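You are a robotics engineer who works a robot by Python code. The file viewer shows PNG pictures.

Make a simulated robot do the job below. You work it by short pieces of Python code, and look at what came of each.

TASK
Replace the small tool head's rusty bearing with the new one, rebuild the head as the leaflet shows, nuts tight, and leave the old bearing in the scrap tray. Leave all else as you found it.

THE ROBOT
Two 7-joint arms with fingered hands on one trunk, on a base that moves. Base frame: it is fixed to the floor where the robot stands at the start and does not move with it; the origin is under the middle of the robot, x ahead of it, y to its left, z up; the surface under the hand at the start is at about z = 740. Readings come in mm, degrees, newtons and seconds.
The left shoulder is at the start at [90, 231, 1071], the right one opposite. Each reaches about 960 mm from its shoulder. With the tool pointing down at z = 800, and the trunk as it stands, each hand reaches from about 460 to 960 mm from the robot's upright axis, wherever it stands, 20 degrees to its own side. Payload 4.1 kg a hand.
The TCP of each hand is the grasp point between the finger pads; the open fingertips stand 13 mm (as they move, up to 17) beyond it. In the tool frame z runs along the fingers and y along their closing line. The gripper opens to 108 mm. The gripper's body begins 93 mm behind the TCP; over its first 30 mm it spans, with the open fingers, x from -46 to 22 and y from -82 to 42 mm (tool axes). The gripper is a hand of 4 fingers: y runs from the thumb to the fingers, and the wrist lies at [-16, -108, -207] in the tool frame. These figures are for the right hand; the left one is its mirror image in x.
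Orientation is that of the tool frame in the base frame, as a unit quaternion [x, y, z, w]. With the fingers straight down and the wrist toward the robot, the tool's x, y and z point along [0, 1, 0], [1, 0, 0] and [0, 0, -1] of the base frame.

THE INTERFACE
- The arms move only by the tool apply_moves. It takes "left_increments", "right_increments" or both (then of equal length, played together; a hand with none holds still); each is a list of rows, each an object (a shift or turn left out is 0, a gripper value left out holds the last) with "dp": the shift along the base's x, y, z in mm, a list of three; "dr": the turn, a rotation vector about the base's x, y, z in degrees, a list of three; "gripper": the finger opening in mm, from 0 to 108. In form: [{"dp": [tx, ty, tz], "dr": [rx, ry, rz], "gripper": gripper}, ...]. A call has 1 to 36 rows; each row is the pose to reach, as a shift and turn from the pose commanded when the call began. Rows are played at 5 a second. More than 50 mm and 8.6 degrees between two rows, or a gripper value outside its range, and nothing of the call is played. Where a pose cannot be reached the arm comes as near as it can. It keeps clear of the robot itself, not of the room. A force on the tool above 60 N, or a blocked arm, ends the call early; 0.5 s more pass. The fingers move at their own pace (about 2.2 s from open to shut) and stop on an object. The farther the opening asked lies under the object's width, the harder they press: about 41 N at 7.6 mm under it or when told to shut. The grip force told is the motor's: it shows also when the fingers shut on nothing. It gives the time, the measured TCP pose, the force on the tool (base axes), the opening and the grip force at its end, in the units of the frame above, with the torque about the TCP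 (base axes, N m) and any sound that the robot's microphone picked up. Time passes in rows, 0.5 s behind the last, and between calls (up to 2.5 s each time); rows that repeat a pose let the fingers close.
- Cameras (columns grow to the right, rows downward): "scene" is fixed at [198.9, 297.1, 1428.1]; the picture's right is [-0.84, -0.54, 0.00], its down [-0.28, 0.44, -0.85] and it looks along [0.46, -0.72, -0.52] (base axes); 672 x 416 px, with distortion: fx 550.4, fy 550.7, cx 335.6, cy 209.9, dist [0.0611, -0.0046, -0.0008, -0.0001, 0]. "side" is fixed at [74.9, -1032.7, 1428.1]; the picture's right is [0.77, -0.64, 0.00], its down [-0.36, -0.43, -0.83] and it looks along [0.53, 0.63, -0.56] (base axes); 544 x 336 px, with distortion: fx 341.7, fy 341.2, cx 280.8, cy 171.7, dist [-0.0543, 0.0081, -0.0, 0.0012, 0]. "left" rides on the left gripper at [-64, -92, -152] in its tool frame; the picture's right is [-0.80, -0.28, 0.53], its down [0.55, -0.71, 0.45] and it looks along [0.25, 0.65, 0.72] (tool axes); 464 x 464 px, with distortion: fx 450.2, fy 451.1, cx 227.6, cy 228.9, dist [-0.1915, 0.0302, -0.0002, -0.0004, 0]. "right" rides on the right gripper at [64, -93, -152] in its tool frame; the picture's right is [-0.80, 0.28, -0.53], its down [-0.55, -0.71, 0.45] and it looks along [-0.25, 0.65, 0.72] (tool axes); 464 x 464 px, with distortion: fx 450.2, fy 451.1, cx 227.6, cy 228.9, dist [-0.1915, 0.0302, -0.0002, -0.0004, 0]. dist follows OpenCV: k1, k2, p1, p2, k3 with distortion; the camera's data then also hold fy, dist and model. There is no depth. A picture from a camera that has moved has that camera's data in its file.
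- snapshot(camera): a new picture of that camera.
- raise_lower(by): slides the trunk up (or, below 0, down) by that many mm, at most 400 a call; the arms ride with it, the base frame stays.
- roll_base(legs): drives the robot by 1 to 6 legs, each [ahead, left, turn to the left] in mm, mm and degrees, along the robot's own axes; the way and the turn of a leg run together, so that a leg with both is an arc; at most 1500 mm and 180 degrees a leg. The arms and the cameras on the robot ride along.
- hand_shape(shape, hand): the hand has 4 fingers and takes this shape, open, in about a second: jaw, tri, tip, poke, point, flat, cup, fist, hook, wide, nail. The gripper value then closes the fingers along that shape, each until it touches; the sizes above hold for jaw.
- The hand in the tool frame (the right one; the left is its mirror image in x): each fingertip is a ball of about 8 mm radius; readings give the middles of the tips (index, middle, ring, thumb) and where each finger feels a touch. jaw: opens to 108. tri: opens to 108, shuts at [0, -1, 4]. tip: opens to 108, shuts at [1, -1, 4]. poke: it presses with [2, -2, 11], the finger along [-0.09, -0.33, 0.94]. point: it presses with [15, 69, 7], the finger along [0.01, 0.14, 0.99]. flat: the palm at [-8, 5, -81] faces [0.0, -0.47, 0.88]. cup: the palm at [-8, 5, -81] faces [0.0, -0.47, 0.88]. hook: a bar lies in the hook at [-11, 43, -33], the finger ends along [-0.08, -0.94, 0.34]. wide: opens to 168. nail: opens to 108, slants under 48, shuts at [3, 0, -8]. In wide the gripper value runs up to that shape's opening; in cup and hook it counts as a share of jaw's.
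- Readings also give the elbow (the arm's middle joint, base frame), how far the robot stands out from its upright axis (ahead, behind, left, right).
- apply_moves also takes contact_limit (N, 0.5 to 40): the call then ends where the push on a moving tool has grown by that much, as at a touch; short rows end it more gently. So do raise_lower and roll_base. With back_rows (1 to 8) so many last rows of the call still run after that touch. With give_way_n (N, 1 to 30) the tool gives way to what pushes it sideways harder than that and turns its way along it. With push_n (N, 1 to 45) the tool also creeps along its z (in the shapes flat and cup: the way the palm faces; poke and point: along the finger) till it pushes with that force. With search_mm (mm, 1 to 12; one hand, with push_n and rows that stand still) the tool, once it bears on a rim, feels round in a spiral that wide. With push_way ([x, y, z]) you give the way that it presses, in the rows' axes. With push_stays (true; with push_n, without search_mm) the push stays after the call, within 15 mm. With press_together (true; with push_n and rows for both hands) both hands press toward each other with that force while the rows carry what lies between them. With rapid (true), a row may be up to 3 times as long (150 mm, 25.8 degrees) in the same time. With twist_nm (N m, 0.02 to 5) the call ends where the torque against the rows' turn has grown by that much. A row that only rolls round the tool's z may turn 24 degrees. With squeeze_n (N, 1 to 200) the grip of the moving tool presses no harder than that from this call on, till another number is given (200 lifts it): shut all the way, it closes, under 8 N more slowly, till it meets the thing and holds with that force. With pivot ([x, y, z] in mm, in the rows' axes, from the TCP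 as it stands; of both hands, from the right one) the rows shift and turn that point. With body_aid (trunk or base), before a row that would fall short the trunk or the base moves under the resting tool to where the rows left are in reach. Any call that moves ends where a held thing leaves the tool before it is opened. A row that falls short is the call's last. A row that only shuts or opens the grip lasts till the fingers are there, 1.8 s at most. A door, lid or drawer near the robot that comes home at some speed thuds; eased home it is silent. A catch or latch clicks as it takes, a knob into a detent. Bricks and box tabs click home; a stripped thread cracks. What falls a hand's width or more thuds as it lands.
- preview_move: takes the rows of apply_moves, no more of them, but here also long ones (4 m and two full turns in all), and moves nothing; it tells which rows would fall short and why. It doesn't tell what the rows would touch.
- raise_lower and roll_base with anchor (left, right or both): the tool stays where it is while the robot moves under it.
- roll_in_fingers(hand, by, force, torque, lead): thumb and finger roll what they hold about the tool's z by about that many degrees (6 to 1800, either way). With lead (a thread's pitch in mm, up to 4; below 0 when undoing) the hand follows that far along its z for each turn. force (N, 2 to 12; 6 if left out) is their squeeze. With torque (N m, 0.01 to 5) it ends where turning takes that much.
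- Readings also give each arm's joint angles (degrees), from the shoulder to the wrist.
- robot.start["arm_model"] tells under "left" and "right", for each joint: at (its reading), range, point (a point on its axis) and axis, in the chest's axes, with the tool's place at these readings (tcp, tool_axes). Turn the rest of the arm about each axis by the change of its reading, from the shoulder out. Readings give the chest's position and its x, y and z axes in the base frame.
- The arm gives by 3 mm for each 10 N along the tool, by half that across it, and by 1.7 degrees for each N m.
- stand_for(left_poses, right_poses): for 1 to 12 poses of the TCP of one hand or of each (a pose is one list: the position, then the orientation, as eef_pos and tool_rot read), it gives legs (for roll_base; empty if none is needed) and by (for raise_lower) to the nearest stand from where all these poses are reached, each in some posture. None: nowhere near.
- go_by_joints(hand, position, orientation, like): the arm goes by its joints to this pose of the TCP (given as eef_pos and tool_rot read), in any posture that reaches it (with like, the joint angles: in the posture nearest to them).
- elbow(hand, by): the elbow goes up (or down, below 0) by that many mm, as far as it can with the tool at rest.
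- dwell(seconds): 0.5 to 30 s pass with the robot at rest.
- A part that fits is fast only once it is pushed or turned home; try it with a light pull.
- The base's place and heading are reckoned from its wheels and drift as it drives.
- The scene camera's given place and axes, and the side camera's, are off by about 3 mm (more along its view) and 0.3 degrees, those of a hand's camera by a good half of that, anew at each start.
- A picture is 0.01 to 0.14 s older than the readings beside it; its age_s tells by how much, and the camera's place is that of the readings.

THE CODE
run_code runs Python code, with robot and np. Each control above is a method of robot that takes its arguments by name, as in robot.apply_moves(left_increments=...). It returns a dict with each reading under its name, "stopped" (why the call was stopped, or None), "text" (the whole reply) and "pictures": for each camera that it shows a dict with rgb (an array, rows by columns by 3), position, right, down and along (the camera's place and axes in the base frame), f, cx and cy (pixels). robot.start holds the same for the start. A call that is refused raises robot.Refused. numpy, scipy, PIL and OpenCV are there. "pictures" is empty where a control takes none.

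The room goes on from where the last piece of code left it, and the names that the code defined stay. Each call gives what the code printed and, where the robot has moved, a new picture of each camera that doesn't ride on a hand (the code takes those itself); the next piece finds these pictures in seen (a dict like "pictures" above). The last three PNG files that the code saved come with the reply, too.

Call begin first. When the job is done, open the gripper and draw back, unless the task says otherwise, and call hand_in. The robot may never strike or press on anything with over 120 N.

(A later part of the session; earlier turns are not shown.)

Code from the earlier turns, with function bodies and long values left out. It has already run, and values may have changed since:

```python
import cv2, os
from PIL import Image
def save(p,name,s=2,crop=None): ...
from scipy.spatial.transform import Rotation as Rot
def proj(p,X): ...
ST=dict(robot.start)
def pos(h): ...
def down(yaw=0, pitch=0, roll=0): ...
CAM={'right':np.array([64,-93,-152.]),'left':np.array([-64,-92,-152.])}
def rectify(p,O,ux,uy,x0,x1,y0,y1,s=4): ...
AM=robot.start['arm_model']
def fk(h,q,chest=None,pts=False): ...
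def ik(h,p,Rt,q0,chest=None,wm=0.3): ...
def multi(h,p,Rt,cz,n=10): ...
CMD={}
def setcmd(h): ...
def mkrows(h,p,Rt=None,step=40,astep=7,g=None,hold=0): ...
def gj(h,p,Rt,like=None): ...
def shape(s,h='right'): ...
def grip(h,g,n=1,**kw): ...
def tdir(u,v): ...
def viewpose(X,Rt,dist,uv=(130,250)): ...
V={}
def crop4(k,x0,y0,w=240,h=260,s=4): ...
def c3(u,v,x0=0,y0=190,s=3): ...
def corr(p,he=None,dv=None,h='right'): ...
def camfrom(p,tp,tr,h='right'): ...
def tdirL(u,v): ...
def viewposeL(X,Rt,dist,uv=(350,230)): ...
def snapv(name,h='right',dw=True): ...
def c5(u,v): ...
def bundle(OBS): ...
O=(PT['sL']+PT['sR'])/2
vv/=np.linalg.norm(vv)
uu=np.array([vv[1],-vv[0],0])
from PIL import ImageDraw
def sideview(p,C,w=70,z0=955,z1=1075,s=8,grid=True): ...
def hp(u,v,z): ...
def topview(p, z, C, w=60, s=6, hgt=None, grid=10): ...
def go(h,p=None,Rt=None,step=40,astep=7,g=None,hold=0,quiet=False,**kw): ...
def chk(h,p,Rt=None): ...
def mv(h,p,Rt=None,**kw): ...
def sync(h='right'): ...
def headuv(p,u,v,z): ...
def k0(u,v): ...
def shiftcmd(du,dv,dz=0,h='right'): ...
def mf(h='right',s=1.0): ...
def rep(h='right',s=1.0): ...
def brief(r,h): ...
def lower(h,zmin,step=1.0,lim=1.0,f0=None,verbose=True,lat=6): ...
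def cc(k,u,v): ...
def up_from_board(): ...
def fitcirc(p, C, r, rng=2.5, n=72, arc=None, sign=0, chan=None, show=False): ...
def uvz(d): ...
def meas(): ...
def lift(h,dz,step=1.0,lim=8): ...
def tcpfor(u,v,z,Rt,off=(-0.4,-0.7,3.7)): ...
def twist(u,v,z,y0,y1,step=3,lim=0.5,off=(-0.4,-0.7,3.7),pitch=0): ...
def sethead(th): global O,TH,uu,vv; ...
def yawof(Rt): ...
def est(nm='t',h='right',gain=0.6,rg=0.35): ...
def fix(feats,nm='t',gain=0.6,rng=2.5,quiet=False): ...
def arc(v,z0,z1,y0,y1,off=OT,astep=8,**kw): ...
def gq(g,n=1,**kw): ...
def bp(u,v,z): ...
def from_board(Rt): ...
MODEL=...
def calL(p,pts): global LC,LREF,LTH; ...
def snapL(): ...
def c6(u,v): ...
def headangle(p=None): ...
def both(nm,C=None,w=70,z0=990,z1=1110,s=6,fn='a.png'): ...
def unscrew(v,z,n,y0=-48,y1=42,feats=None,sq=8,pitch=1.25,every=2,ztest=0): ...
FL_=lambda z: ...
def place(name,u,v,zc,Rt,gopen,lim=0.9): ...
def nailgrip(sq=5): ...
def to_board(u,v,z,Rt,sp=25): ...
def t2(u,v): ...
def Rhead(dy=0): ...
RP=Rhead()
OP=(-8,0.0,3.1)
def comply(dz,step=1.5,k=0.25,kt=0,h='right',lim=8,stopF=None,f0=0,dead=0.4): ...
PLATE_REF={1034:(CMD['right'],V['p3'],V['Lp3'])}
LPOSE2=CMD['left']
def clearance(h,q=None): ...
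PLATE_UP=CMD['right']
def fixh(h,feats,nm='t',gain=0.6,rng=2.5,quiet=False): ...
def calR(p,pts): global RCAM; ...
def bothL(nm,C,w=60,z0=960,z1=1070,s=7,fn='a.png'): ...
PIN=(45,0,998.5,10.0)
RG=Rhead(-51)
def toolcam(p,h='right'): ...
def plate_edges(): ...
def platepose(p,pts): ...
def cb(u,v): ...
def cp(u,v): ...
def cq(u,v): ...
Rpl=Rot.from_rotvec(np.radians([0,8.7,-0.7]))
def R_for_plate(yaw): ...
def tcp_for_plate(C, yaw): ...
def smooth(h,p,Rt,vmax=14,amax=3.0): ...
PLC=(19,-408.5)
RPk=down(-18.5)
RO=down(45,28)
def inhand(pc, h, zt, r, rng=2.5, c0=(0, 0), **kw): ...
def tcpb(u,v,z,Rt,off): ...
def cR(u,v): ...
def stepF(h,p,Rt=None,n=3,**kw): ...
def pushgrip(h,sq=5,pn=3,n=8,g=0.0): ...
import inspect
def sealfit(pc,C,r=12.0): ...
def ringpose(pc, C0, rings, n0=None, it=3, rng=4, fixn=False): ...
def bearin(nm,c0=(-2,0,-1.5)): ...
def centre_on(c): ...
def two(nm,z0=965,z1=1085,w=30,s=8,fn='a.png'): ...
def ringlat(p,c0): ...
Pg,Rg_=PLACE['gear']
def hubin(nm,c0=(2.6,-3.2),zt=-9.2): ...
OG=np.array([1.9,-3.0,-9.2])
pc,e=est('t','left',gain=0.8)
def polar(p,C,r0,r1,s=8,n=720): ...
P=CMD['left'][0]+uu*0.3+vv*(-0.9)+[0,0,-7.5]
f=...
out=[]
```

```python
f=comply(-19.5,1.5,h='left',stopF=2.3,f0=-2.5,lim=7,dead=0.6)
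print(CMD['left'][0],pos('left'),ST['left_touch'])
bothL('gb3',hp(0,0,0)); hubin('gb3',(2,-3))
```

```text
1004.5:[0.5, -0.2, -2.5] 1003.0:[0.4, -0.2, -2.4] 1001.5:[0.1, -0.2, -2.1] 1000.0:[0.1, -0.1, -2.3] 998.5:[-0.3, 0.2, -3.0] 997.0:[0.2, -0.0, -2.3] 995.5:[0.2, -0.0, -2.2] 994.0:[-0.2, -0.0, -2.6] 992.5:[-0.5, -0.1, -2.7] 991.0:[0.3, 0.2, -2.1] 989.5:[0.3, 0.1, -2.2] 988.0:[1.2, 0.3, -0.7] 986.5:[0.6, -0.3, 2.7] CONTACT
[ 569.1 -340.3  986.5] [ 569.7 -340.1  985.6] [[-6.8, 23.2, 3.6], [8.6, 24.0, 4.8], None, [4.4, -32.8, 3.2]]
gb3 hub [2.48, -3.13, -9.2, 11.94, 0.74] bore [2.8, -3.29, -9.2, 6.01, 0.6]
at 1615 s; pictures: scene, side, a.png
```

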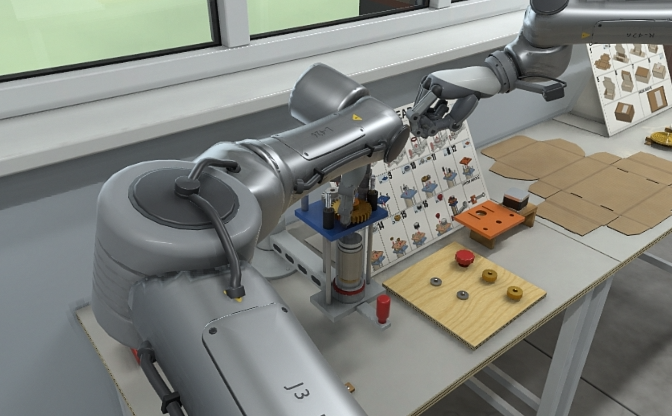

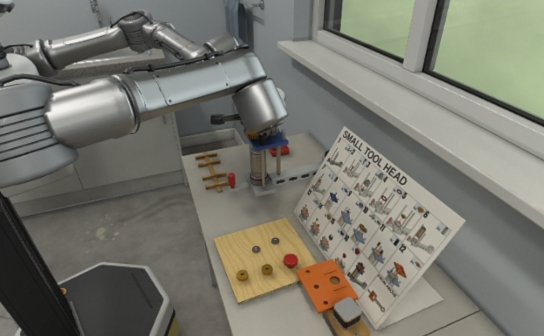

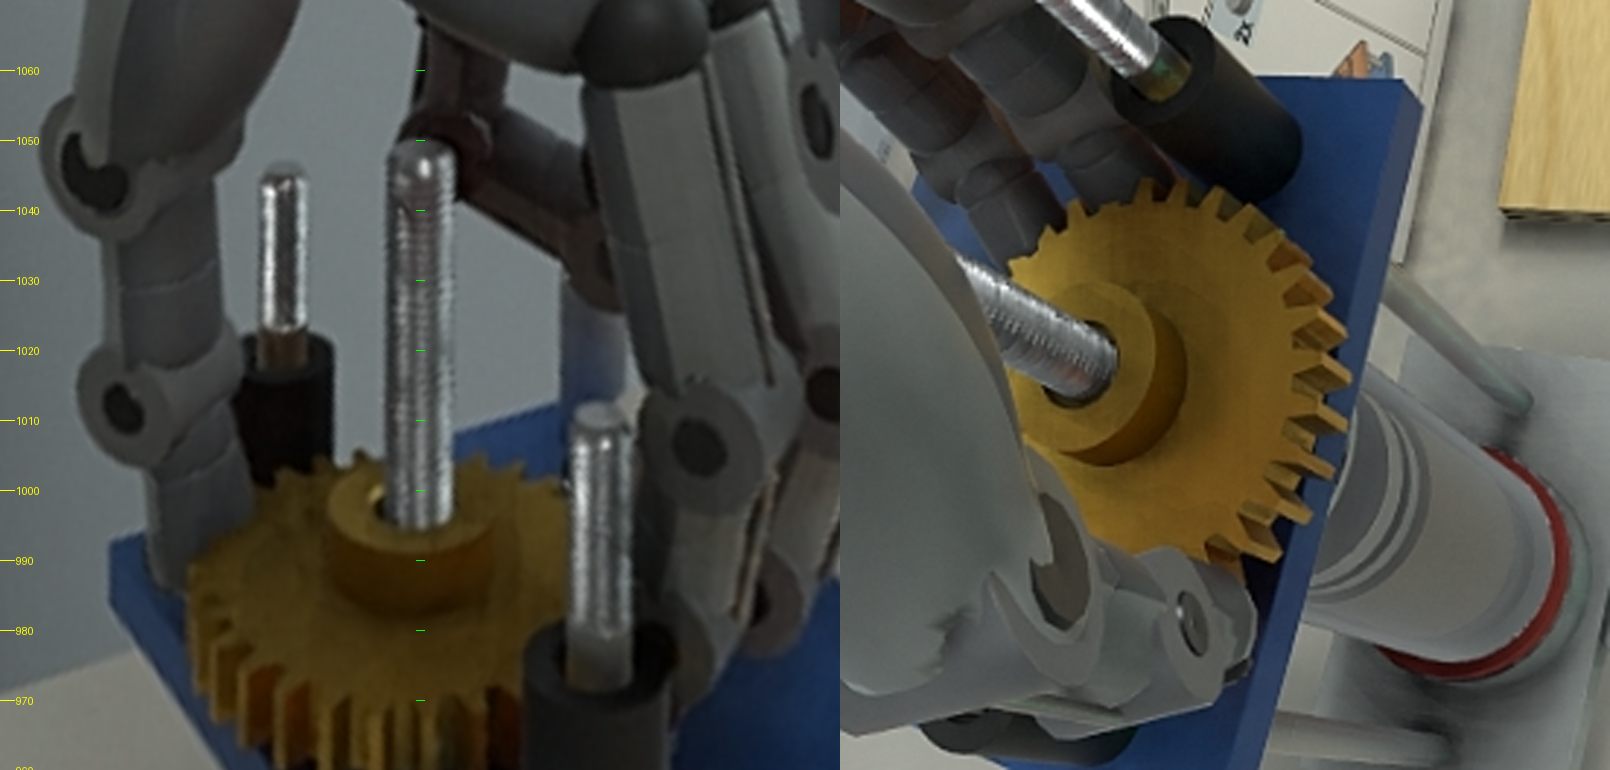

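```python
P=CMD['left'][0]+[0,0,1.0]+uu*0.4; print(stepF('left',P,n=1))
grip('left',58,1); rep('left'); grip('left',68,1); rep('left')
lift('left',15,2.5,lim=1.5)
P=CMD['left'][0].copy(); P[2]=1075
go('left',P,step=5,contact_limit=1.5,hold=1)
bothL('gb4',hp(0,0,0),w=70,z0=950,z1=1060)
for f in ((0,0,998.3,11.9),PIN): print(np.round(fitcirc(V['Rgb4'],hp(*f[:3]),f[3],2.0),2).tolist())
```

```text
[ 0.1 -0.2  0.9]
grip->58: w=59.7 gf=0.0 F=[-0.9, 0.4, 0.0] tips=[[-10.2, 36.8, 2.9], [9.9, 36.5, 3.8], [27.0, -8.6, -61.7], [4.7, -40.4, 2.9]] {'left_touch': [None, None, None, [4.1, -32.2, 3.3]]}
meanF uvz [-0.44, 0.88, 0.13] w 58.5 gf 0.1 touch [None, None, None, [3.8, -29.9, 3.1]]
grip->68: w=67.3 gf=0.1 F=[-0.3, 0.1, 0.4] tips=[[-8.8, 41.0, 3.8], [9.3, 40.7, 4.4], [27.0, -7.5, -59.2], [3.5, -41.2, 3.5]] {}
meanF uvz [0.05, -0.13, 0.05] w 67.9 gf 0.0 touch None
990.0:(-0.1,-0.2,0.0) 992.5:(0.1,-0.1,0.2) 995.0:(0.3,0.2,-0.0) 997.5:(-0.0,0.2,-0.1) 1000.0:(-0.0,0.2,0.4) 1002.5:(0.1,-0.2,-0.3)
t=1629.5 stop=None pos=[ 571.1 -340.1 1073.8] F=[ 0.1  0.5 -0.3] T=[0.0, -0.01, 0.03] w=67.9 gf=0.0 | 
   err [ 1.7  0.4 -1.2] [ 0.  -0.3  0.2] q [112   7 -74  71  95 -56  22]
[1.11, -1.76, 12.01, 0.54]
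[45.89, -0.51, 10.03, 0.75]
at 1630 s; pictures: scene, side, a.png
```

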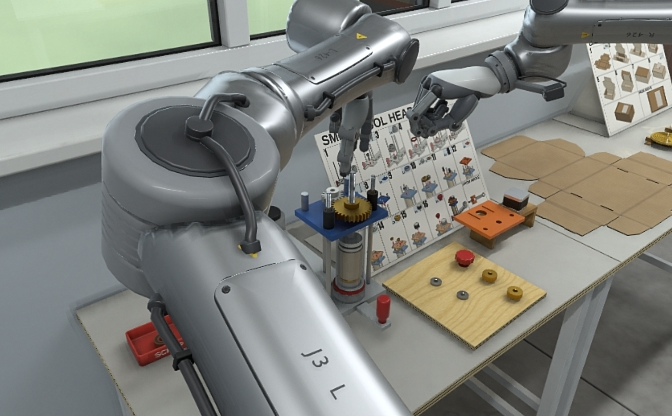

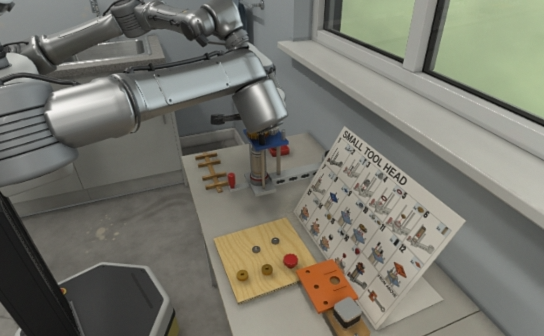

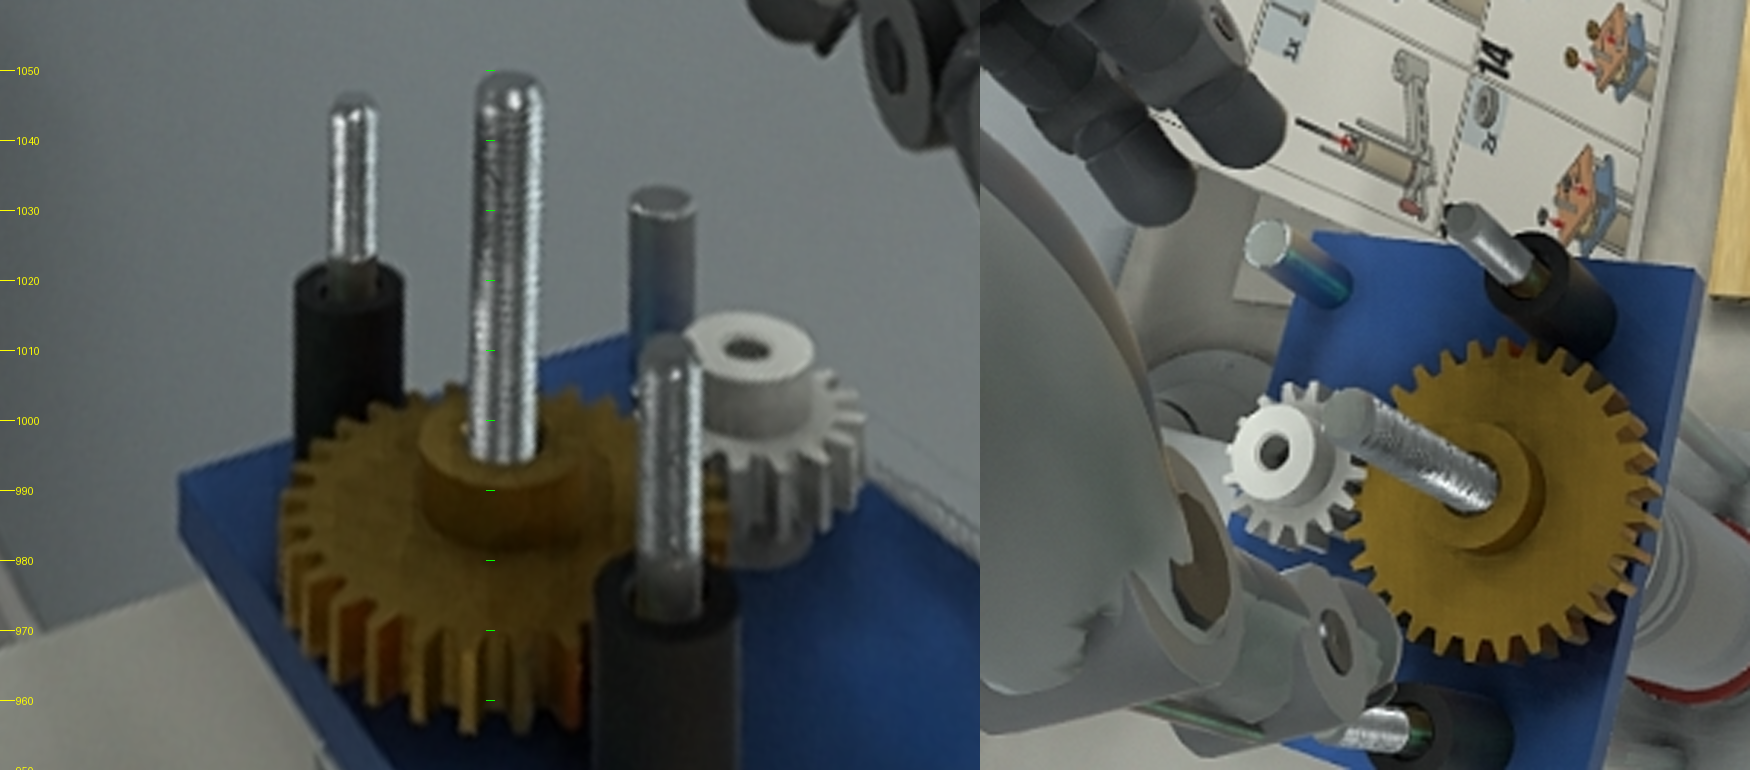

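```python
pc=fixh('left',[PIN,(0,-44,999.5,8.8)],nm='gb5')
print('shaft top L',np.round(fitcirc(pc,hp(2,-1.5,1048.5),4.0,2.0),2).tolist(),'hub',np.round(fitcirc(pc,hp(1,-1,998.3),11.9,2.0),2).tolist())
save(np.hstack([topview(pc,1048.5,hp(0,0,0),30,10),topview(pc,989.5,hp(30,0,0),30,10)]),'a.png',1)
print(LPOSE2); print(MODEL)
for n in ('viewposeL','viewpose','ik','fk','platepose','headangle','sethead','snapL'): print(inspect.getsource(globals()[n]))
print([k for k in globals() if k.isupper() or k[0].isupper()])
print(ST['right_joint angles'],ST['left_joint angles'])
```

```text
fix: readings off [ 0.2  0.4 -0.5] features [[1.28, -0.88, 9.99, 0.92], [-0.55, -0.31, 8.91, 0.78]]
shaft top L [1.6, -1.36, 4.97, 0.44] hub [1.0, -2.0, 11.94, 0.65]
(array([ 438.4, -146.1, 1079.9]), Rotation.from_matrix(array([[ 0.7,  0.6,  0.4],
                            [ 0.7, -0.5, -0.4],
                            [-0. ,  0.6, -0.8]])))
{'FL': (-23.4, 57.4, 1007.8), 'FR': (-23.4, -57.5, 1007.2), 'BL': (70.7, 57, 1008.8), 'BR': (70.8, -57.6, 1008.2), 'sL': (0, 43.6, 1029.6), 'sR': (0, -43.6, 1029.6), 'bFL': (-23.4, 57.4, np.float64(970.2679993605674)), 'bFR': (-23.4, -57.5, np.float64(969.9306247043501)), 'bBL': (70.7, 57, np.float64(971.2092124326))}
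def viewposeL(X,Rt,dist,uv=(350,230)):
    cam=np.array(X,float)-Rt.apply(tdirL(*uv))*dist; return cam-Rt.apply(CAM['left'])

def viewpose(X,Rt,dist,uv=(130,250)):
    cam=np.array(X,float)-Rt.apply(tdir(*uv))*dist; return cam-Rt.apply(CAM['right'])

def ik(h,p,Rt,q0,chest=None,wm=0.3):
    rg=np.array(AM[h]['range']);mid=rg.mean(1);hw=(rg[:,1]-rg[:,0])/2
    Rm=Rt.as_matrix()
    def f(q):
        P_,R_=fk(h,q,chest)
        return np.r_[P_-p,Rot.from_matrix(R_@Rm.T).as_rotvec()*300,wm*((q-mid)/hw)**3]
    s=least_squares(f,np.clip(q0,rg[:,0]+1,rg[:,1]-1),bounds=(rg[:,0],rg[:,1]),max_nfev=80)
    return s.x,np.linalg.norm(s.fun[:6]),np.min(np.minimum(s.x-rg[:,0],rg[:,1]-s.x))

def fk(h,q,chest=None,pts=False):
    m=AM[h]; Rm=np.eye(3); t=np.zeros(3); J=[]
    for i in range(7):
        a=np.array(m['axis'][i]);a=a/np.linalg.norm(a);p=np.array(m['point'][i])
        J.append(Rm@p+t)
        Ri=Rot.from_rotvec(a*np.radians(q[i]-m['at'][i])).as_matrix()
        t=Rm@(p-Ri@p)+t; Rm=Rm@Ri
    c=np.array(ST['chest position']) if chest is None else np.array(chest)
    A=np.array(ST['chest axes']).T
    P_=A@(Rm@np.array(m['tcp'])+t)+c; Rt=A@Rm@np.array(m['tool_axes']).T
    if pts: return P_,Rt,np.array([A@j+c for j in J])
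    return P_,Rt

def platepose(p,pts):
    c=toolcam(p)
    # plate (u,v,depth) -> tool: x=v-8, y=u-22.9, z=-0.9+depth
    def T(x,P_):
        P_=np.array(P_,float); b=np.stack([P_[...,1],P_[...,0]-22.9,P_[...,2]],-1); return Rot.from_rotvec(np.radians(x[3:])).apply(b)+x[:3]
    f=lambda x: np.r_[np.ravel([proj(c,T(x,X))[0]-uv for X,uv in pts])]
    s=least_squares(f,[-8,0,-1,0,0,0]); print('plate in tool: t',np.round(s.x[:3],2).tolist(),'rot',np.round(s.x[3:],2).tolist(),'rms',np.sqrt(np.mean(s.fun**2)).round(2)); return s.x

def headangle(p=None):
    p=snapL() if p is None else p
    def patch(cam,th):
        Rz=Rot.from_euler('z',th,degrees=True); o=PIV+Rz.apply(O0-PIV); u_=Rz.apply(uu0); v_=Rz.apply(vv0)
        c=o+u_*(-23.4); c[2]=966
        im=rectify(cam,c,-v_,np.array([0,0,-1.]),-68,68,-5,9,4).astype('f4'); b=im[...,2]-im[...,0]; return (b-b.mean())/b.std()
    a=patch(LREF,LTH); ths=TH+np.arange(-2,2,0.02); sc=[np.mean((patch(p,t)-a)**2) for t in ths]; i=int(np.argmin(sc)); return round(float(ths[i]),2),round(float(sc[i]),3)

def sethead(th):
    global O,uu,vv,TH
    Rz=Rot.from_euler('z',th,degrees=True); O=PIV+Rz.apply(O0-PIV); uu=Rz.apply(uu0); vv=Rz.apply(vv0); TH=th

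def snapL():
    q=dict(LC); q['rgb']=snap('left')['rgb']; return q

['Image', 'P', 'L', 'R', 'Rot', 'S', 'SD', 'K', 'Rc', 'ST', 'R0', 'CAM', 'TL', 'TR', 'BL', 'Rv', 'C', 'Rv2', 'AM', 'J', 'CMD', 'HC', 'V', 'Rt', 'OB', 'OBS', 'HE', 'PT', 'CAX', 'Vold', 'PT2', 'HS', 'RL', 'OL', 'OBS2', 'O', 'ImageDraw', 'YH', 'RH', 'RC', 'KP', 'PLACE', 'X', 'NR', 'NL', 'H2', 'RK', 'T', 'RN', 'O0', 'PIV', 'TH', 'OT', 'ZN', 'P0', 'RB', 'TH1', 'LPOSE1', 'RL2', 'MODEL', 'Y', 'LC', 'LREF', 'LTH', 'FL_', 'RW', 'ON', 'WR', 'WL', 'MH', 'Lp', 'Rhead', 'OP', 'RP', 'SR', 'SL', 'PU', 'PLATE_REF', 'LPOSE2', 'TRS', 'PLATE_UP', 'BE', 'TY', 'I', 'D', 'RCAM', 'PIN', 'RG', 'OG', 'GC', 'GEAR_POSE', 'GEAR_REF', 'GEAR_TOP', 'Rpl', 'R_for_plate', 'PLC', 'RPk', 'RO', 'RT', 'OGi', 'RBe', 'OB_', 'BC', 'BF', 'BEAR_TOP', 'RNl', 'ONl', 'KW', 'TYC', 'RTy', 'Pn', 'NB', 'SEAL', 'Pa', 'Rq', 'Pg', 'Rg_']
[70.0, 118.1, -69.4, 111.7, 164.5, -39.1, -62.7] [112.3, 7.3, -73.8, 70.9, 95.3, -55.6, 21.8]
at 1631 s; pictures: scene, side, a.png
```

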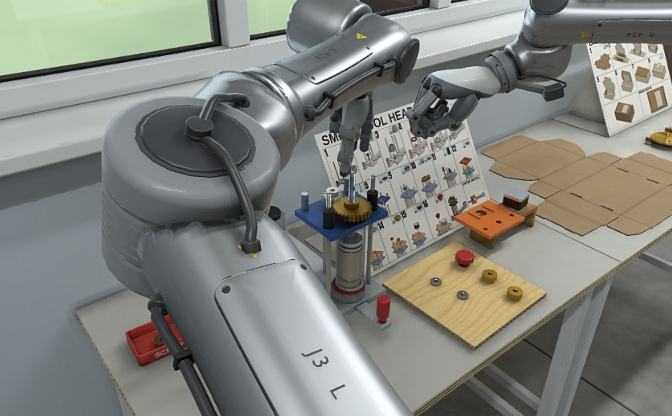

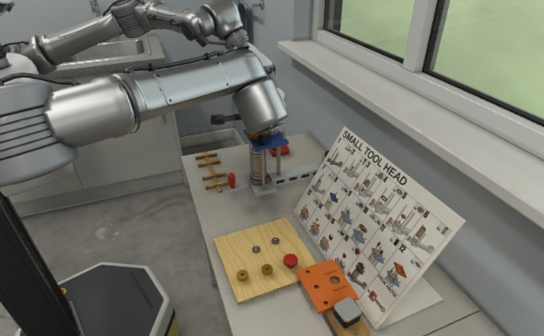

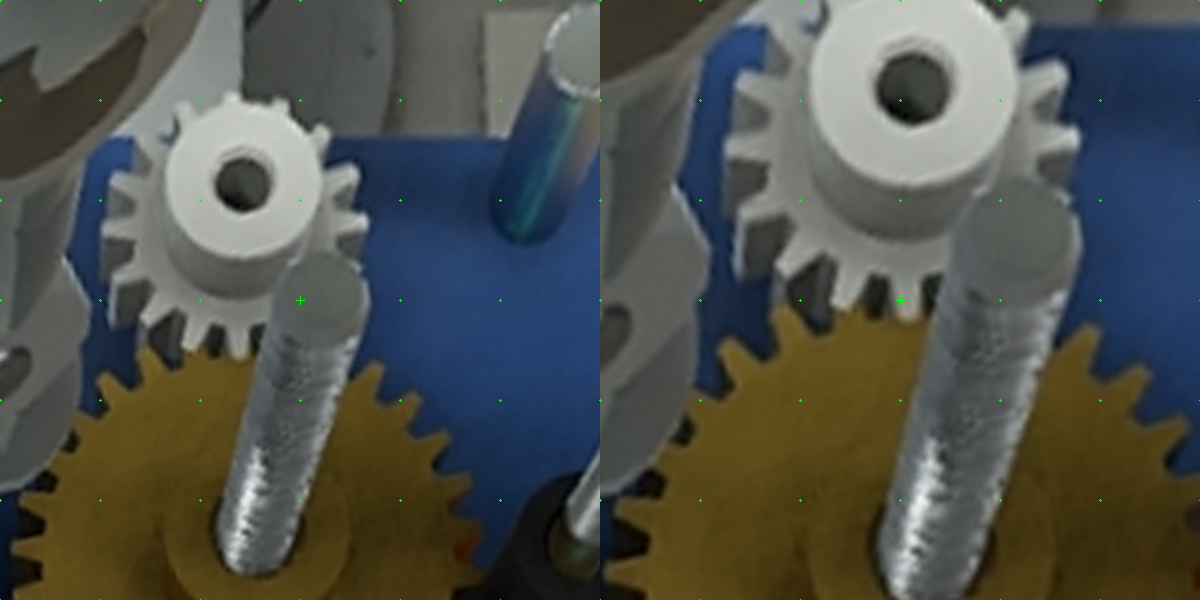

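```python
smooth('left',hp(-60,130,1100),down(-55,10),vmax=25,amax=5)
shape('fist','left')
r=robot.preview_move(left_increments=mkrows('left',LPOSE2[0],LPOSE2[1],20,4)); print(r['text'])
q=np.array(ST['left_joint angles']); p0,Rq=CMD['left']
for k in np.linspace(0.2,1,5):
    Rt=Rot.from_rotvec((LPOSE2[1]*Rq.inv()).as_rotvec()*k)*Rq; q,err,mg=ik('left',p0+(LPOSE2[0]-p0)*k,Rt,q); print(np.round(q).tolist(),round(err,1),round(mg))
print(np.round(fk('left',q,pts=True)[2]).tolist()); print(AM['left']['range'])
print(PLATE_REF if not isinstance(PLATE_REF,(tuple,list)) else [type(x) for x in PLATE_REF])
print(PLATE_UP, RP.as_matrix(), yawof(RP), yawof(RPk), yawof(Rpl), PLC, RO, OP)
print([ (k,np.round(V[k]['tp'],1).tolist(),np.round(V[k]['tr'].apply([0,0,1]),2).tolist(),round(yawof(V[k]['tr']),1)) for k in ('p0','p1','plate_grip','p2','p3','p4','p5','pl_rack','pl_down','pl_rel','pl_rest')])
```

```text
144.0], [-164.0, 164.0], [-115.0, 115.0], [-172.0, 172.0]]
{1034: ((array([ 595.5, -336. , 1037.1]), Rotation.from_matrix(array([[ 0.3,  0.9,  0. ],
                            [ 0.9, -0.3,  0. ],
                            [ 0. ,  0. , -1. ]]))), {'position': array([ 528.4, -245.2, 1189.1]), 'right': array([ 0. , -0.8,  0.5]), 'down': array([-0.8, -0.3, -0.4]), 'along': array([ 0.5, -0.4, -0.7]), 'f': 450.2, 'cx': 227.6, 'cy': 228.9, 'fy': 451.1, 'dist': array([-0.2,  0. , -0. , -0. ,  0. ]), 'model': 'radial', 'age_s': 0.035, 'rgb': array([[[108, 115, 115],
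        [107, 114, 114],
        [108, 115, 115],
        ...,
        [147, 151, 148],
        [151, 157, 153],
        [155, 160, 157]],

       [[108, 115, 116],
        [108, 115, 116],
        [108, 115, 116],
        ...,
        [147, 152, 148],
        [147, 152, 149],
        [152, 157, 154]],

       [[109, 116, 117],
        [108, 115, 116],
        [107, 114, 115],
        ...,
        [149, 153, 149],
        [147, 151, 148],
        [148, 153, 150]],

       ...,

       [[134, 134, 124],
        [135, 135, 126],
        [136, 135, 127],
        ...,
        [ 98,  96,  83],
        [117, 109,  86],
        [134, 123,  94]],

       [[134, 134, 123],
        [134, 134, 124],
        [136, 136, 126],
        ...,
        [ 89,  89,  79],
        [ 97,  92,  75],
        [117, 109,  86]],

       [[135, 135, 125],
        [134, 134, 124],
        [134, 135, 125],
        ...,
        [ 88,  91,  86],
        [ 87,  84,  72],
        [ 95,  90,  72]]], shape=(464, 464, 3), dtype=uint8), 'tp': array([ 595.5, -336. , 1037.1]), 'tr': Rotation.from_matrix(array([[ 0.3,  0.9,  0. ],
                            [ 0.9, -0.3,  0. ],
                            [ 0. ,  0. , -1. ]])), 'pos_given': array([ 529.4, -244.3, 1187.4])}, {'position': array([ 276.1,  -83.1, 1145.3]), 'right': array([-0.5, -0.7, -0.6]), 'down': array([ 0.2,  0.6, -0.8]), 'along': array([ 0.9, -0.5, -0.2]), 'f': 450.2, 'cx': 227.6, 'cy': 228.9, 'fy': 451.1, 'dist': array([-0.2,  0. , -0. , -0. ,  0. ]), 'model': 'radial', 'age_s': 0.023, 'rgb': array([[[166, 183, 154],
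        [166, 181, 155],
        [166, 180, 154],
        ...,
        [224, 229, 226],
        [227, 232, 229],
        [225, 231, 227]],

       [[165, 183, 154],
        [163, 180, 152],
        [160, 175, 149],
        ...,
        [228, 233, 230],
        [226, 232, 228],
        [226, 232, 228]],

       [[163, 183, 154],
        [159, 177, 149],
        [155, 173, 146],
        ...,
        [227, 233, 229],
        [228, 235, 230],
        [227, 234, 229]],

       ...,

       [[128, 135, 138],
        [127, 134, 137],
        [126, 133, 135],
        ...,
        [137, 140, 132],
        [139, 142, 133],
        [140, 142, 134]],

       [[128, 135, 137],
        [128, 134, 137],
        [128, 134, 136],
        ...,
        [137, 141, 132],
        [138, 141, 133],
        [138, 141, 133]],

       [[127, 135, 136],
        [127, 134, 137],
        [127, 134, 136],
        ...,
        [138, 141, 133],
        [138, 141, 133],
        [137, 139, 132]]], shape=(464, 464, 3), dtype=uint8), 'tp': array([ 438.4, -146.1, 1079.9]), 'tr': Rotation.from_matrix(array([[ 0.7,  0.6,  0.4],
                            [ 0.7, -0.5, -0.4],
                            [-0. ,  0.6, -0.8]])), 'pos_given': array([ 272.3,  -82.8, 1145.9])}), 1056: ((array([ 595.6, -336. , 1059.1]), Rotation.from_matrix(array([[ 0.3,  0.9,  0. ],
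                            [ 0.9, -0.3,  0. ],
                            [ 0. ,  0. , -1. ]]))), {'position': array([ 528.4, -245.2, 1211.1]), 'right': array([ 0. , -0.8,  0.5]), 'down': array([-0.8, -0.3, -0.4]), 'along': array([ 0.5, -0.4, -0.7]), 'f': 450.2, 'cx': 227.6, 'cy': 228.9, 'fy': 451.1, 'dist': array([-0.2,  0. , -0. , -0. ,  0. ]), 'model': 'radial', 'age_s': 0.033, 'rgb': array([[[109, 116, 115],
        [109, 115, 115],
        [109, 115, 115],
        ...,
        [170, 187, 148],
        [169, 187, 146],
        [168, 186, 144]],

       [[109, 115, 116],
        [110, 116, 116],
        [109, 115, 115],
        ...,
        [169, 186, 146],
        [168, 185, 144],
        [168, 186, 145]],

       [[111, 117, 118],
        [112, 117, 118],
        [110, 116, 116],
        ...,
        [169, 187, 147],
        [169, 187, 147],
        [169, 187, 147]],

       ...,

       [[136, 137, 128],
        [137, 137, 128],
        [138, 138, 128],
        ...,
        [181, 180, 171],
        [180, 180, 170],
        [182, 181, 170]],

       [[137, 137, 128],
        [137, 137, 128],
        [137, 137, 128],
        ...,
        [181, 181, 172],
        [181, 182, 172],
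        [181, 181, 171]],

       [[137, 136, 127],
        [138, 138, 128],
        [139, 139, 130],
        ...,
        [182, 182, 173],
        [180, 182, 172],
        [182, 182, 172]]], shape=(464, 464, 3), dtype=uint8), 'tp': array([ 595.6, -336. , 1059.1]), 'tr': Rotation.from_matrix(array([[ 0.3,  0.9,  0. ],
                            [ 0.9, -0.3,  0. ],
                            [ 0. ,  0. , -1. ]])), 'pos_given': array([ 529.3, -244.6, 1209.7])}, {'position': array([ 276.1,  -83.1, 1145.3]), 'right': array([-0.5, -0.7, -0.6]), 'down': array([ 0.2,  0.6, -0.8]), 'along': array([ 0.9, -0.5, -0.2]), 'f': 450.2, 'cx': 227.6, 'cy': 228.9, 'fy': 451.1, 'dist': array([-0.2,  0. , -0. , -0. ,  0. ]), 'model': 'radial', 'age_s': 0.023, 'rgb': array([[[167, 182, 155],
        [168, 182, 155],
        [165, 178, 152],
        ...,
        [223, 229, 224],
        [227, 232, 228],
        [226, 231, 227]],

       [[165, 182, 154],
        [163, 179, 151],
        [159, 174, 148],
        ...,
        [228, 234, 229],
        [226, 232, 228],
        [226, 232, 228]],

       [[164, 183, 153],
        [159, 177, 149],
        [154, 172, 145],
        ...,
        [227, 233, 229],
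        [227, 233, 229],
        [227, 233, 229]],

       ...,

       [[128, 135, 138],
        [126, 133, 136],
        [127, 135, 137],
        ...,
        [137, 141, 131],
        [138, 140, 131],
        [138, 141, 132]],

       [[128, 134, 138],
        [128, 135, 138],
        [127, 134, 137],
        ...,
        [136, 140, 131],
        [137, 140, 131],
        [138, 140, 132]],

       [[128, 134, 138],
        [126, 133, 136],
        [126, 133, 136],
        ...,
        [139, 141, 133],
        [138, 141, 133],
        [137, 140, 132]]], shape=(464, 464, 3), dtype=uint8), 'tp': array([ 438.4, -146.1, 1079.9]), 'tr': Rotation.from_matrix(array([[ 0.7,  0.6,  0.4],
                            [ 0.7, -0.5, -0.4],
                            [-0. ,  0.6, -0.8]])), 'pos_given': array([ 272.3,  -82.8, 1145.9])})}
(array([ 595.6, -336. , 1104.1]), Rotation.from_matrix(array([[ 0.3,  0.9,  0. ],
                            [ 0.9, -0.3,  0. ],
                            [ 0. ,  0. , -1. ]]))) [[ 0.3  0.9  0. ]
 [ 0.9 -0.3  0. ]
 [ 0.   0.  -1. ]] -18.355555980836648 -18.49999999999999 89.30268668563149 (19, -408.5) Rotation.from_matrix(array([[-0.7,  0.6,  0.3],
                            [ 0.7,  0.6,  0.3],
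                            [ 0. ,  0.5, -0.9]])) (-8, 0.0, 3.1)
[('p0', [595.6, -335.1, 1087.8], [-0.0, -0.0, -1.0], np.float64(-18.4)), ('p1', [594.5, -335.2, 1007.1], [0.0, 0.0, -1.0], np.float64(-18.4)), ('plate_grip', [594.5, -335.2, 1007.1], [0.0, 0.0, -1.0], np.float64(-18.4)), ('p2', [594.5, -335.2, 1011.1], [0.0, 0.0, -1.0], np.float64(-18.4)), ('p3', [595.5, -336.0, 1037.1], [0.0, 0.0, -1.0], np.float64(-19.0)), ('p4', [595.6, -336.0, 1059.1], [0.0, 0.0, -1.0], np.float64(-19.0)), ('p5', [595.6, -336.0, 1104.1], [0.0, 0.0, -1.0], np.float64(-19.0)), ('pl_rack', [453.3, -707.0, 869.4], [-0.05, -0.14, -0.99], np.float64(-19.1)), ('pl_down', [461.0, -718.5, 801.4], [-0.05, -0.14, -0.99], np.float64(-19.2)), ('pl_rel', [461.0, -718.5, 802.1], [-0.05, -0.14, -0.99], np.float64(-19.2)), ('pl_rest', [461.3, -720.0, 880.9], [0.0, -0.0, -1.0], np.float64(-18.4))]
at 1634 s; pictures: scene, side
```

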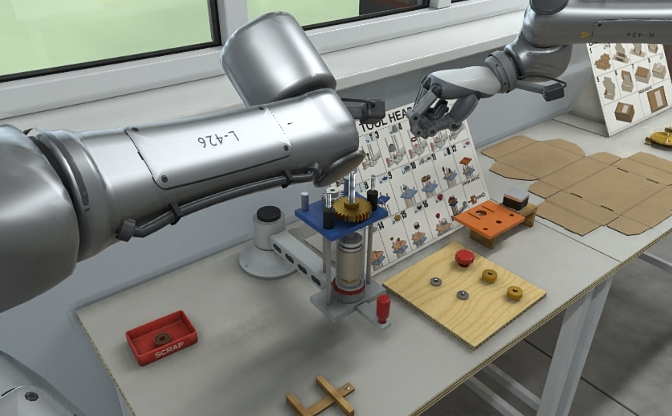

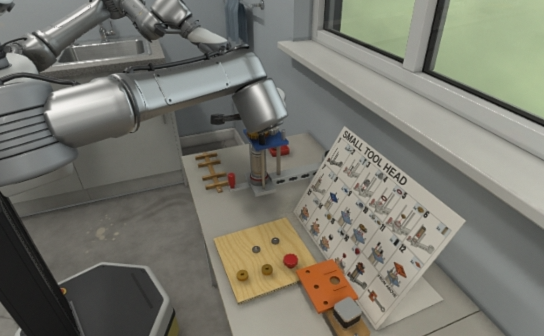

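```python
r=robot.preview_move(left_increments=mkrows('left',LPOSE2[0],LPOSE2[1],20,4)); print(r['text'][:600])
q=np.array(ST['left_joint angles']); p0,Rq=CMD['left']; print(q,ST['left_elbow'] if 'left_elbow' in ST else [k for k in ST if 'elbow' in k])
for k in np.linspace(0.2,1,5):
    Rt=Rot.from_rotvec((LPOSE2[1]*Rq.inv()).as_rotvec()*k)*Rq; q,err,mg=ik('left',p0+(LPOSE2[0]-p0)*k,Rt,q); print(np.round(q).tolist(),round(err,1),round(mg))
print(np.round(fk('left',q,pts=True)[2]).tolist()); print(AM['left']['range'])
```

```text
every row is in reach
left fingertips at the last pose, as now bent (base frame): [[450.0, -170.0, 1104.0], [415.0, -110.0, 1122.0], [423.0, -95.0, 1121.0], [446.0, -167.0, 1119.0]]
[109.   35.  -79.3 111.   71.5 -49.7  59.1] [442.1, 275.6, 1283.8]
[101.0, 35.0, -73.0, 119.0, 57.0, -58.0, 68.0] 0.0 25
[97.0, 36.0, -73.0, 127.0, 45.0, -63.0, 77.0] 0.0 17
[97.0, 37.0, -76.0, 134.0, 34.0, -68.0, 87.0] 0.0 10
[96.0, 36.0, -80.0, 139.0, 23.0, -74.0, 96.0] 0.0 5
[81.0, 27.0, -71.0, 144.0, 13.0, -91.0, 86.0] 0.0 0
[[71.0, 165.0, 1109.0], [92.0, 233.0, 1127.0], [204.0, 257.0, 1117.0], [472.0, 282.0, 1093.0], [425.0, 183.0, 1100.0], [293.0, 8.0, 1180.0], [332.0, -28.0, 1165.0]]
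[[-66.0, 170.0], [-23.0, 147.0], [-147.0, 147.0], [2.0, 144.0], [-164.0, 164.0], [-115.0, 115.0], [-172.0, 172.0]]
at 1634 s; pictures: scene, side
```

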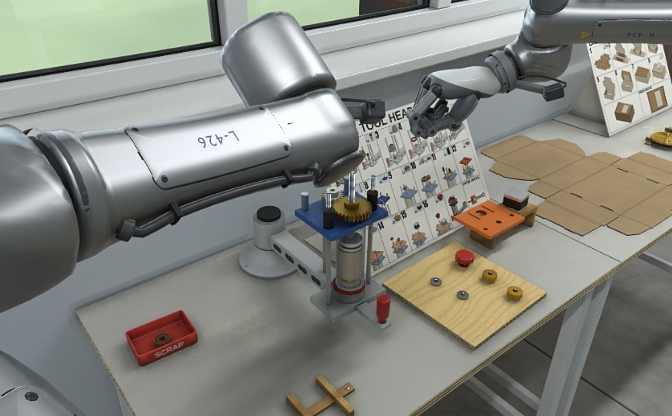

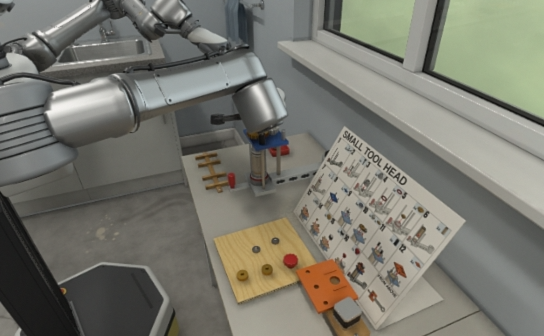

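```python
for yaw,pit,dist in ((-90,35,360),(-100,35,360),(-110,35,360),(-100,40,380)):
    Rt=down(yaw,pit); P=viewposeL(hp(10,0,1025),Rt,dist); cam=P+Rt.apply(CAM['left']); d=hp(10,0,1025)-cam
    q=np.array(ST['left_joint angles']); p0,Rq=CMD['left']
    for k in np.linspace(0.2,1,5):
        Rk=Rot.from_rotvec((Rt*Rq.inv()).as_rotvec()*k)*Rq; q,err,mg=ik('left',p0+(P-p0)*k,Rk,q)
    print(yaw,pit,'tcp uvz',np.round(uvz(P-O)[:2]),round(P[2]),'cam',np.round(uvz(cam-O)[:2]),round(cam[2]),'dir',np.round(uvz(d/np.linalg.norm(d)),2).tolist(),np.round(q).tolist(),round(err,1),round(mg),chk('left',P,Rt))
    print('   joints uvz',[np.round(np.r_[uvz(j-O)[:2],j[2]]).tolist() for j in fk('left',q,pts=True)[2][3:]])
```

```text
-90 35 tcp uvz [  6. 180.] 1086 cam [-106.  314.] 1158 dir [0.32, -0.87, -0.37] [74.0, 26.0, -40.0, 92.0, 100.0, -51.0, -21.0] 0.0 49 True
   joints uvz [[-299.0, 568.0, 1059.0], [-217.0, 511.0, 1105.0], [-44.0, 382.0, 1194.0], [-27.0, 332.0, 1177.0]]
-100 35 tcp uvz [ 38. 178.] 1086 cam [-49. 329.] 1158 dir [0.16, -0.91, -0.37] [78.0, 17.0, -31.0, 70.0, 109.0, -67.0, -41.0] 0.0 40 True
   joints uvz [[-272.0, 508.0, 1068.0], [-177.0, 474.0, 1113.0], [24.0, 385.0, 1194.0], [31.0, 333.0, 1177.0]]
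-110 35 tcp uvz [ 68. 170.] 1086 cam [  9. 335.] 1158 dir [0.0, -0.93, -0.37] [92.0, 4.0, -17.0, 30.0, 107.0, -88.0, -65.0] 0.0 27 True
   joints uvz [[-249.0, 408.0, 1145.0], [-140.0, 404.0, 1163.0], [90.0, 377.0, 1194.0], [89.0, 325.0, 1177.0]]
-100 40 tcp uvz [ 34. 201.] 1077 cam [-54. 358.] 1134 dir [0.17, -0.94, -0.29] [72.0, 17.0, -26.0, 73.0, 109.0, -68.0, -44.0] 0.0 40 True
   joints uvz [[-283.0, 519.0, 1036.0], [-186.0, 493.0, 1081.0], [18.0, 417.0, 1166.0], [26.0, 364.0, 1153.0]]
at 1634 s; pictures: scene, side
```

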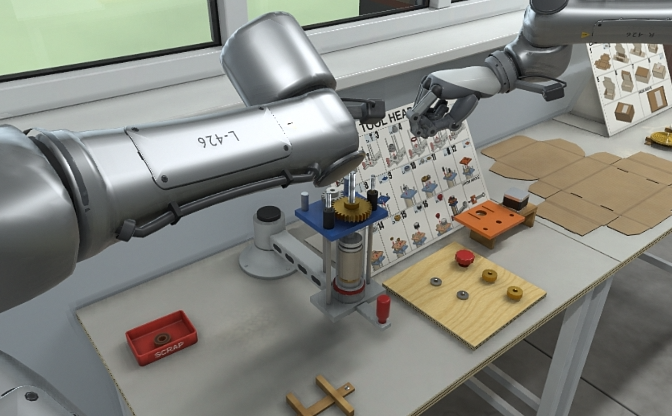

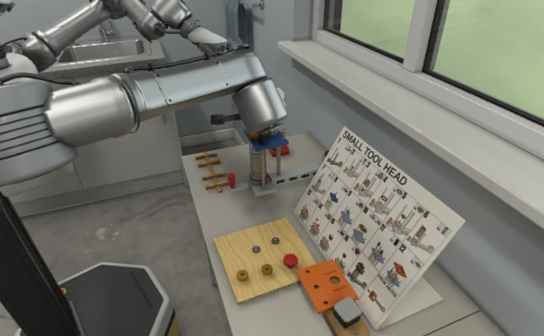

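```python
Rt=down(-98,43); P=viewposeL(hp(15,0,1025),Rt,380); print(uvz(P-O),P)
smooth('left',P,Rt,vmax=20,amax=4); print(ST['left_joint angles'])
pc,e=est('L3','left',gain=1); LPOSE3=CMD['left']
im=Image.fromarray(cv2.resize(pc['rgb'][130:400,230:464],None,fx=4,fy=4,interpolation=cv2.INTER_CUBIC)); D=ImageDraw.Draw(im)
for n in ('sL','sR','bFL','bFR','bBL'):
    x,y=proj(pc,hp(*MODEL[n]))[0]; X,Y=(x-230+.5)*4-.5,(y-130+.5)*4-.5; D.ellipse([X-2,Y-2,X+2,Y+2],outline=(0,255,0)); D.text((X+4,Y),n,fill=(255,255,0)); print(n,round(x,1),round(y,1))
im.save('a.png')
```

```text
[ 31.1 204.3  36.8] [ 664.1 -151.4 1066.5]
[75.3, 26.5, -41.3, 75.4, 126.7, -54.5, -50.7]
sL 360.9 230.4
sR 362.9 200.5
bFL 432.8 287.7
bFR 418.3 235.9
bBL 321.8 342.3
at 1640 s; pictures: scene, side, a.png
```

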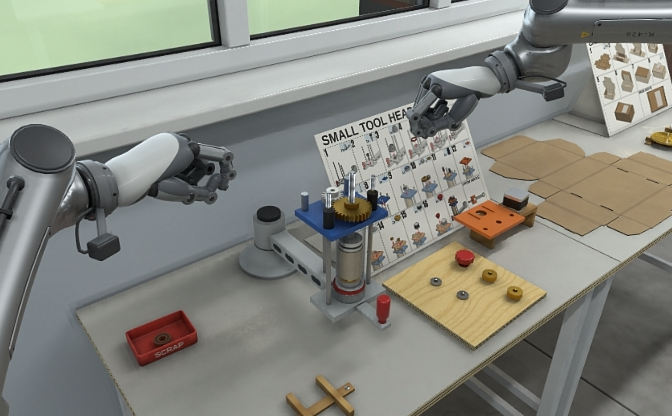

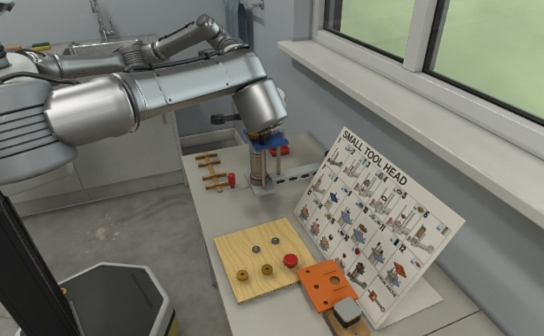

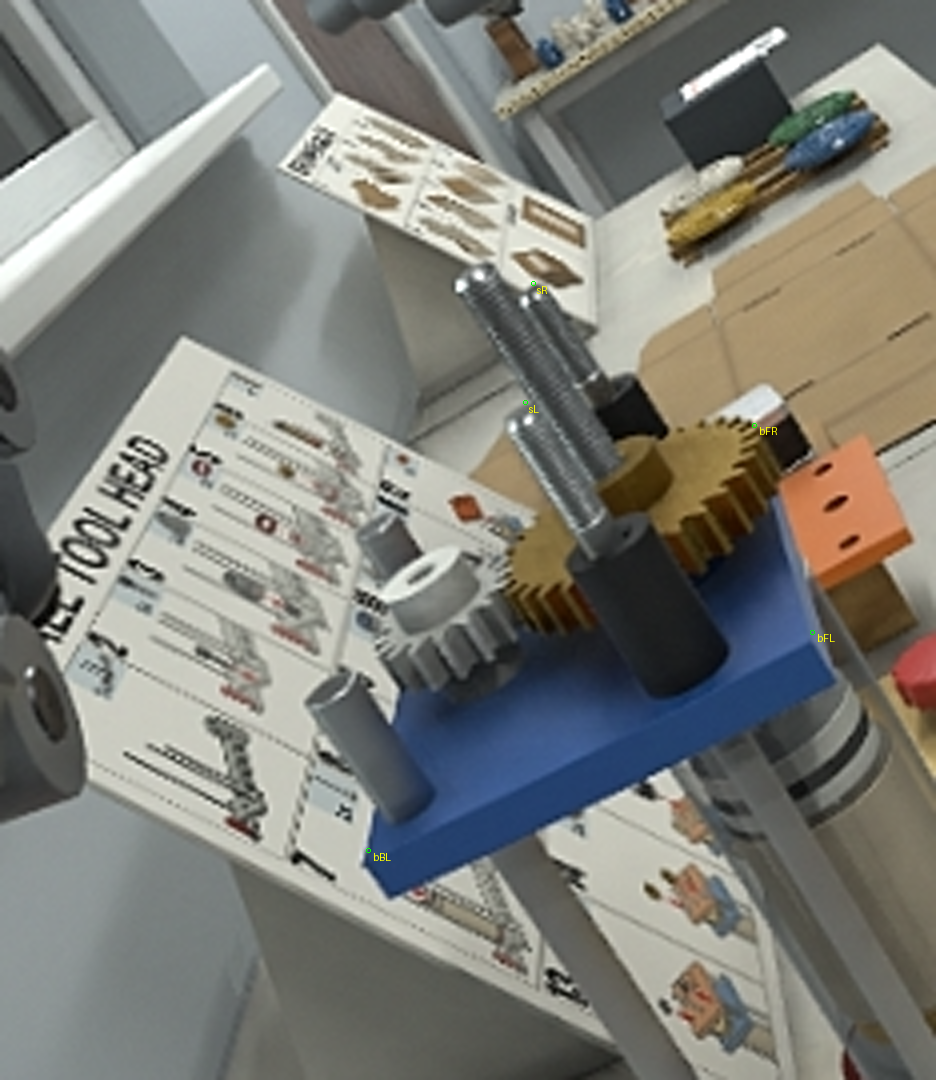

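```python
cv=lambda X,Y:np.array([(X+.5)/4-.5+230,(Y+.5)/4-.5+130])
calL(V['L3'],{'sL':cv(519,415),'sR':cv(531,291),'bFL':cv(813,641),'bBL':cv(364,860)})
save(sideview(LC,hp(15,0,0),70,950,1060,7),'a.png',1)
# right hand to above the rack
setp=tcpb(18.7-22.9+22.9,-408,900,RPk,(0,0,0))
print(CMD['right'][0],ST['right_joint angles'])
P1=bp(10,-300,1050); P2=V['pl_rest']['tp']+[0,0,20]
print(chk('right',P1,down(10,10)))
q=np.array(ST['right_joint angles']); 
for P_,R_ in((P1,down(10,10)),(P2,RPk)):
    q,err,mg=ik('right',P_,R_,q); print(np.round(q).tolist(),round(err,1),round(mg))
save(np.hstack([cv2.resize(V[k]['rgb'],(600,600),interpolation=cv2.INTER_CUBIC) for k in('plate_grip','pl_down','pl_rest')]),'b.png',1)
```

```text
calL [-1.84, -1.29, 0.27, -0.08, -0.11, -0.01] rms 0.42686551619807017
[ 515.6 -453.  1063.1] [70.1, 118.2, -69.6, 111.5, 164.8, -39.3, -63.1]
True
[83.0, 124.0, -85.0, 111.0, 116.0, -40.0, -10.0] 0.0 23
[38.0, 118.0, -72.0, 106.0, 85.0, -21.0, 35.0] 0.0 29
at 1640 s; pictures: scene, side, a.png, b.png
```

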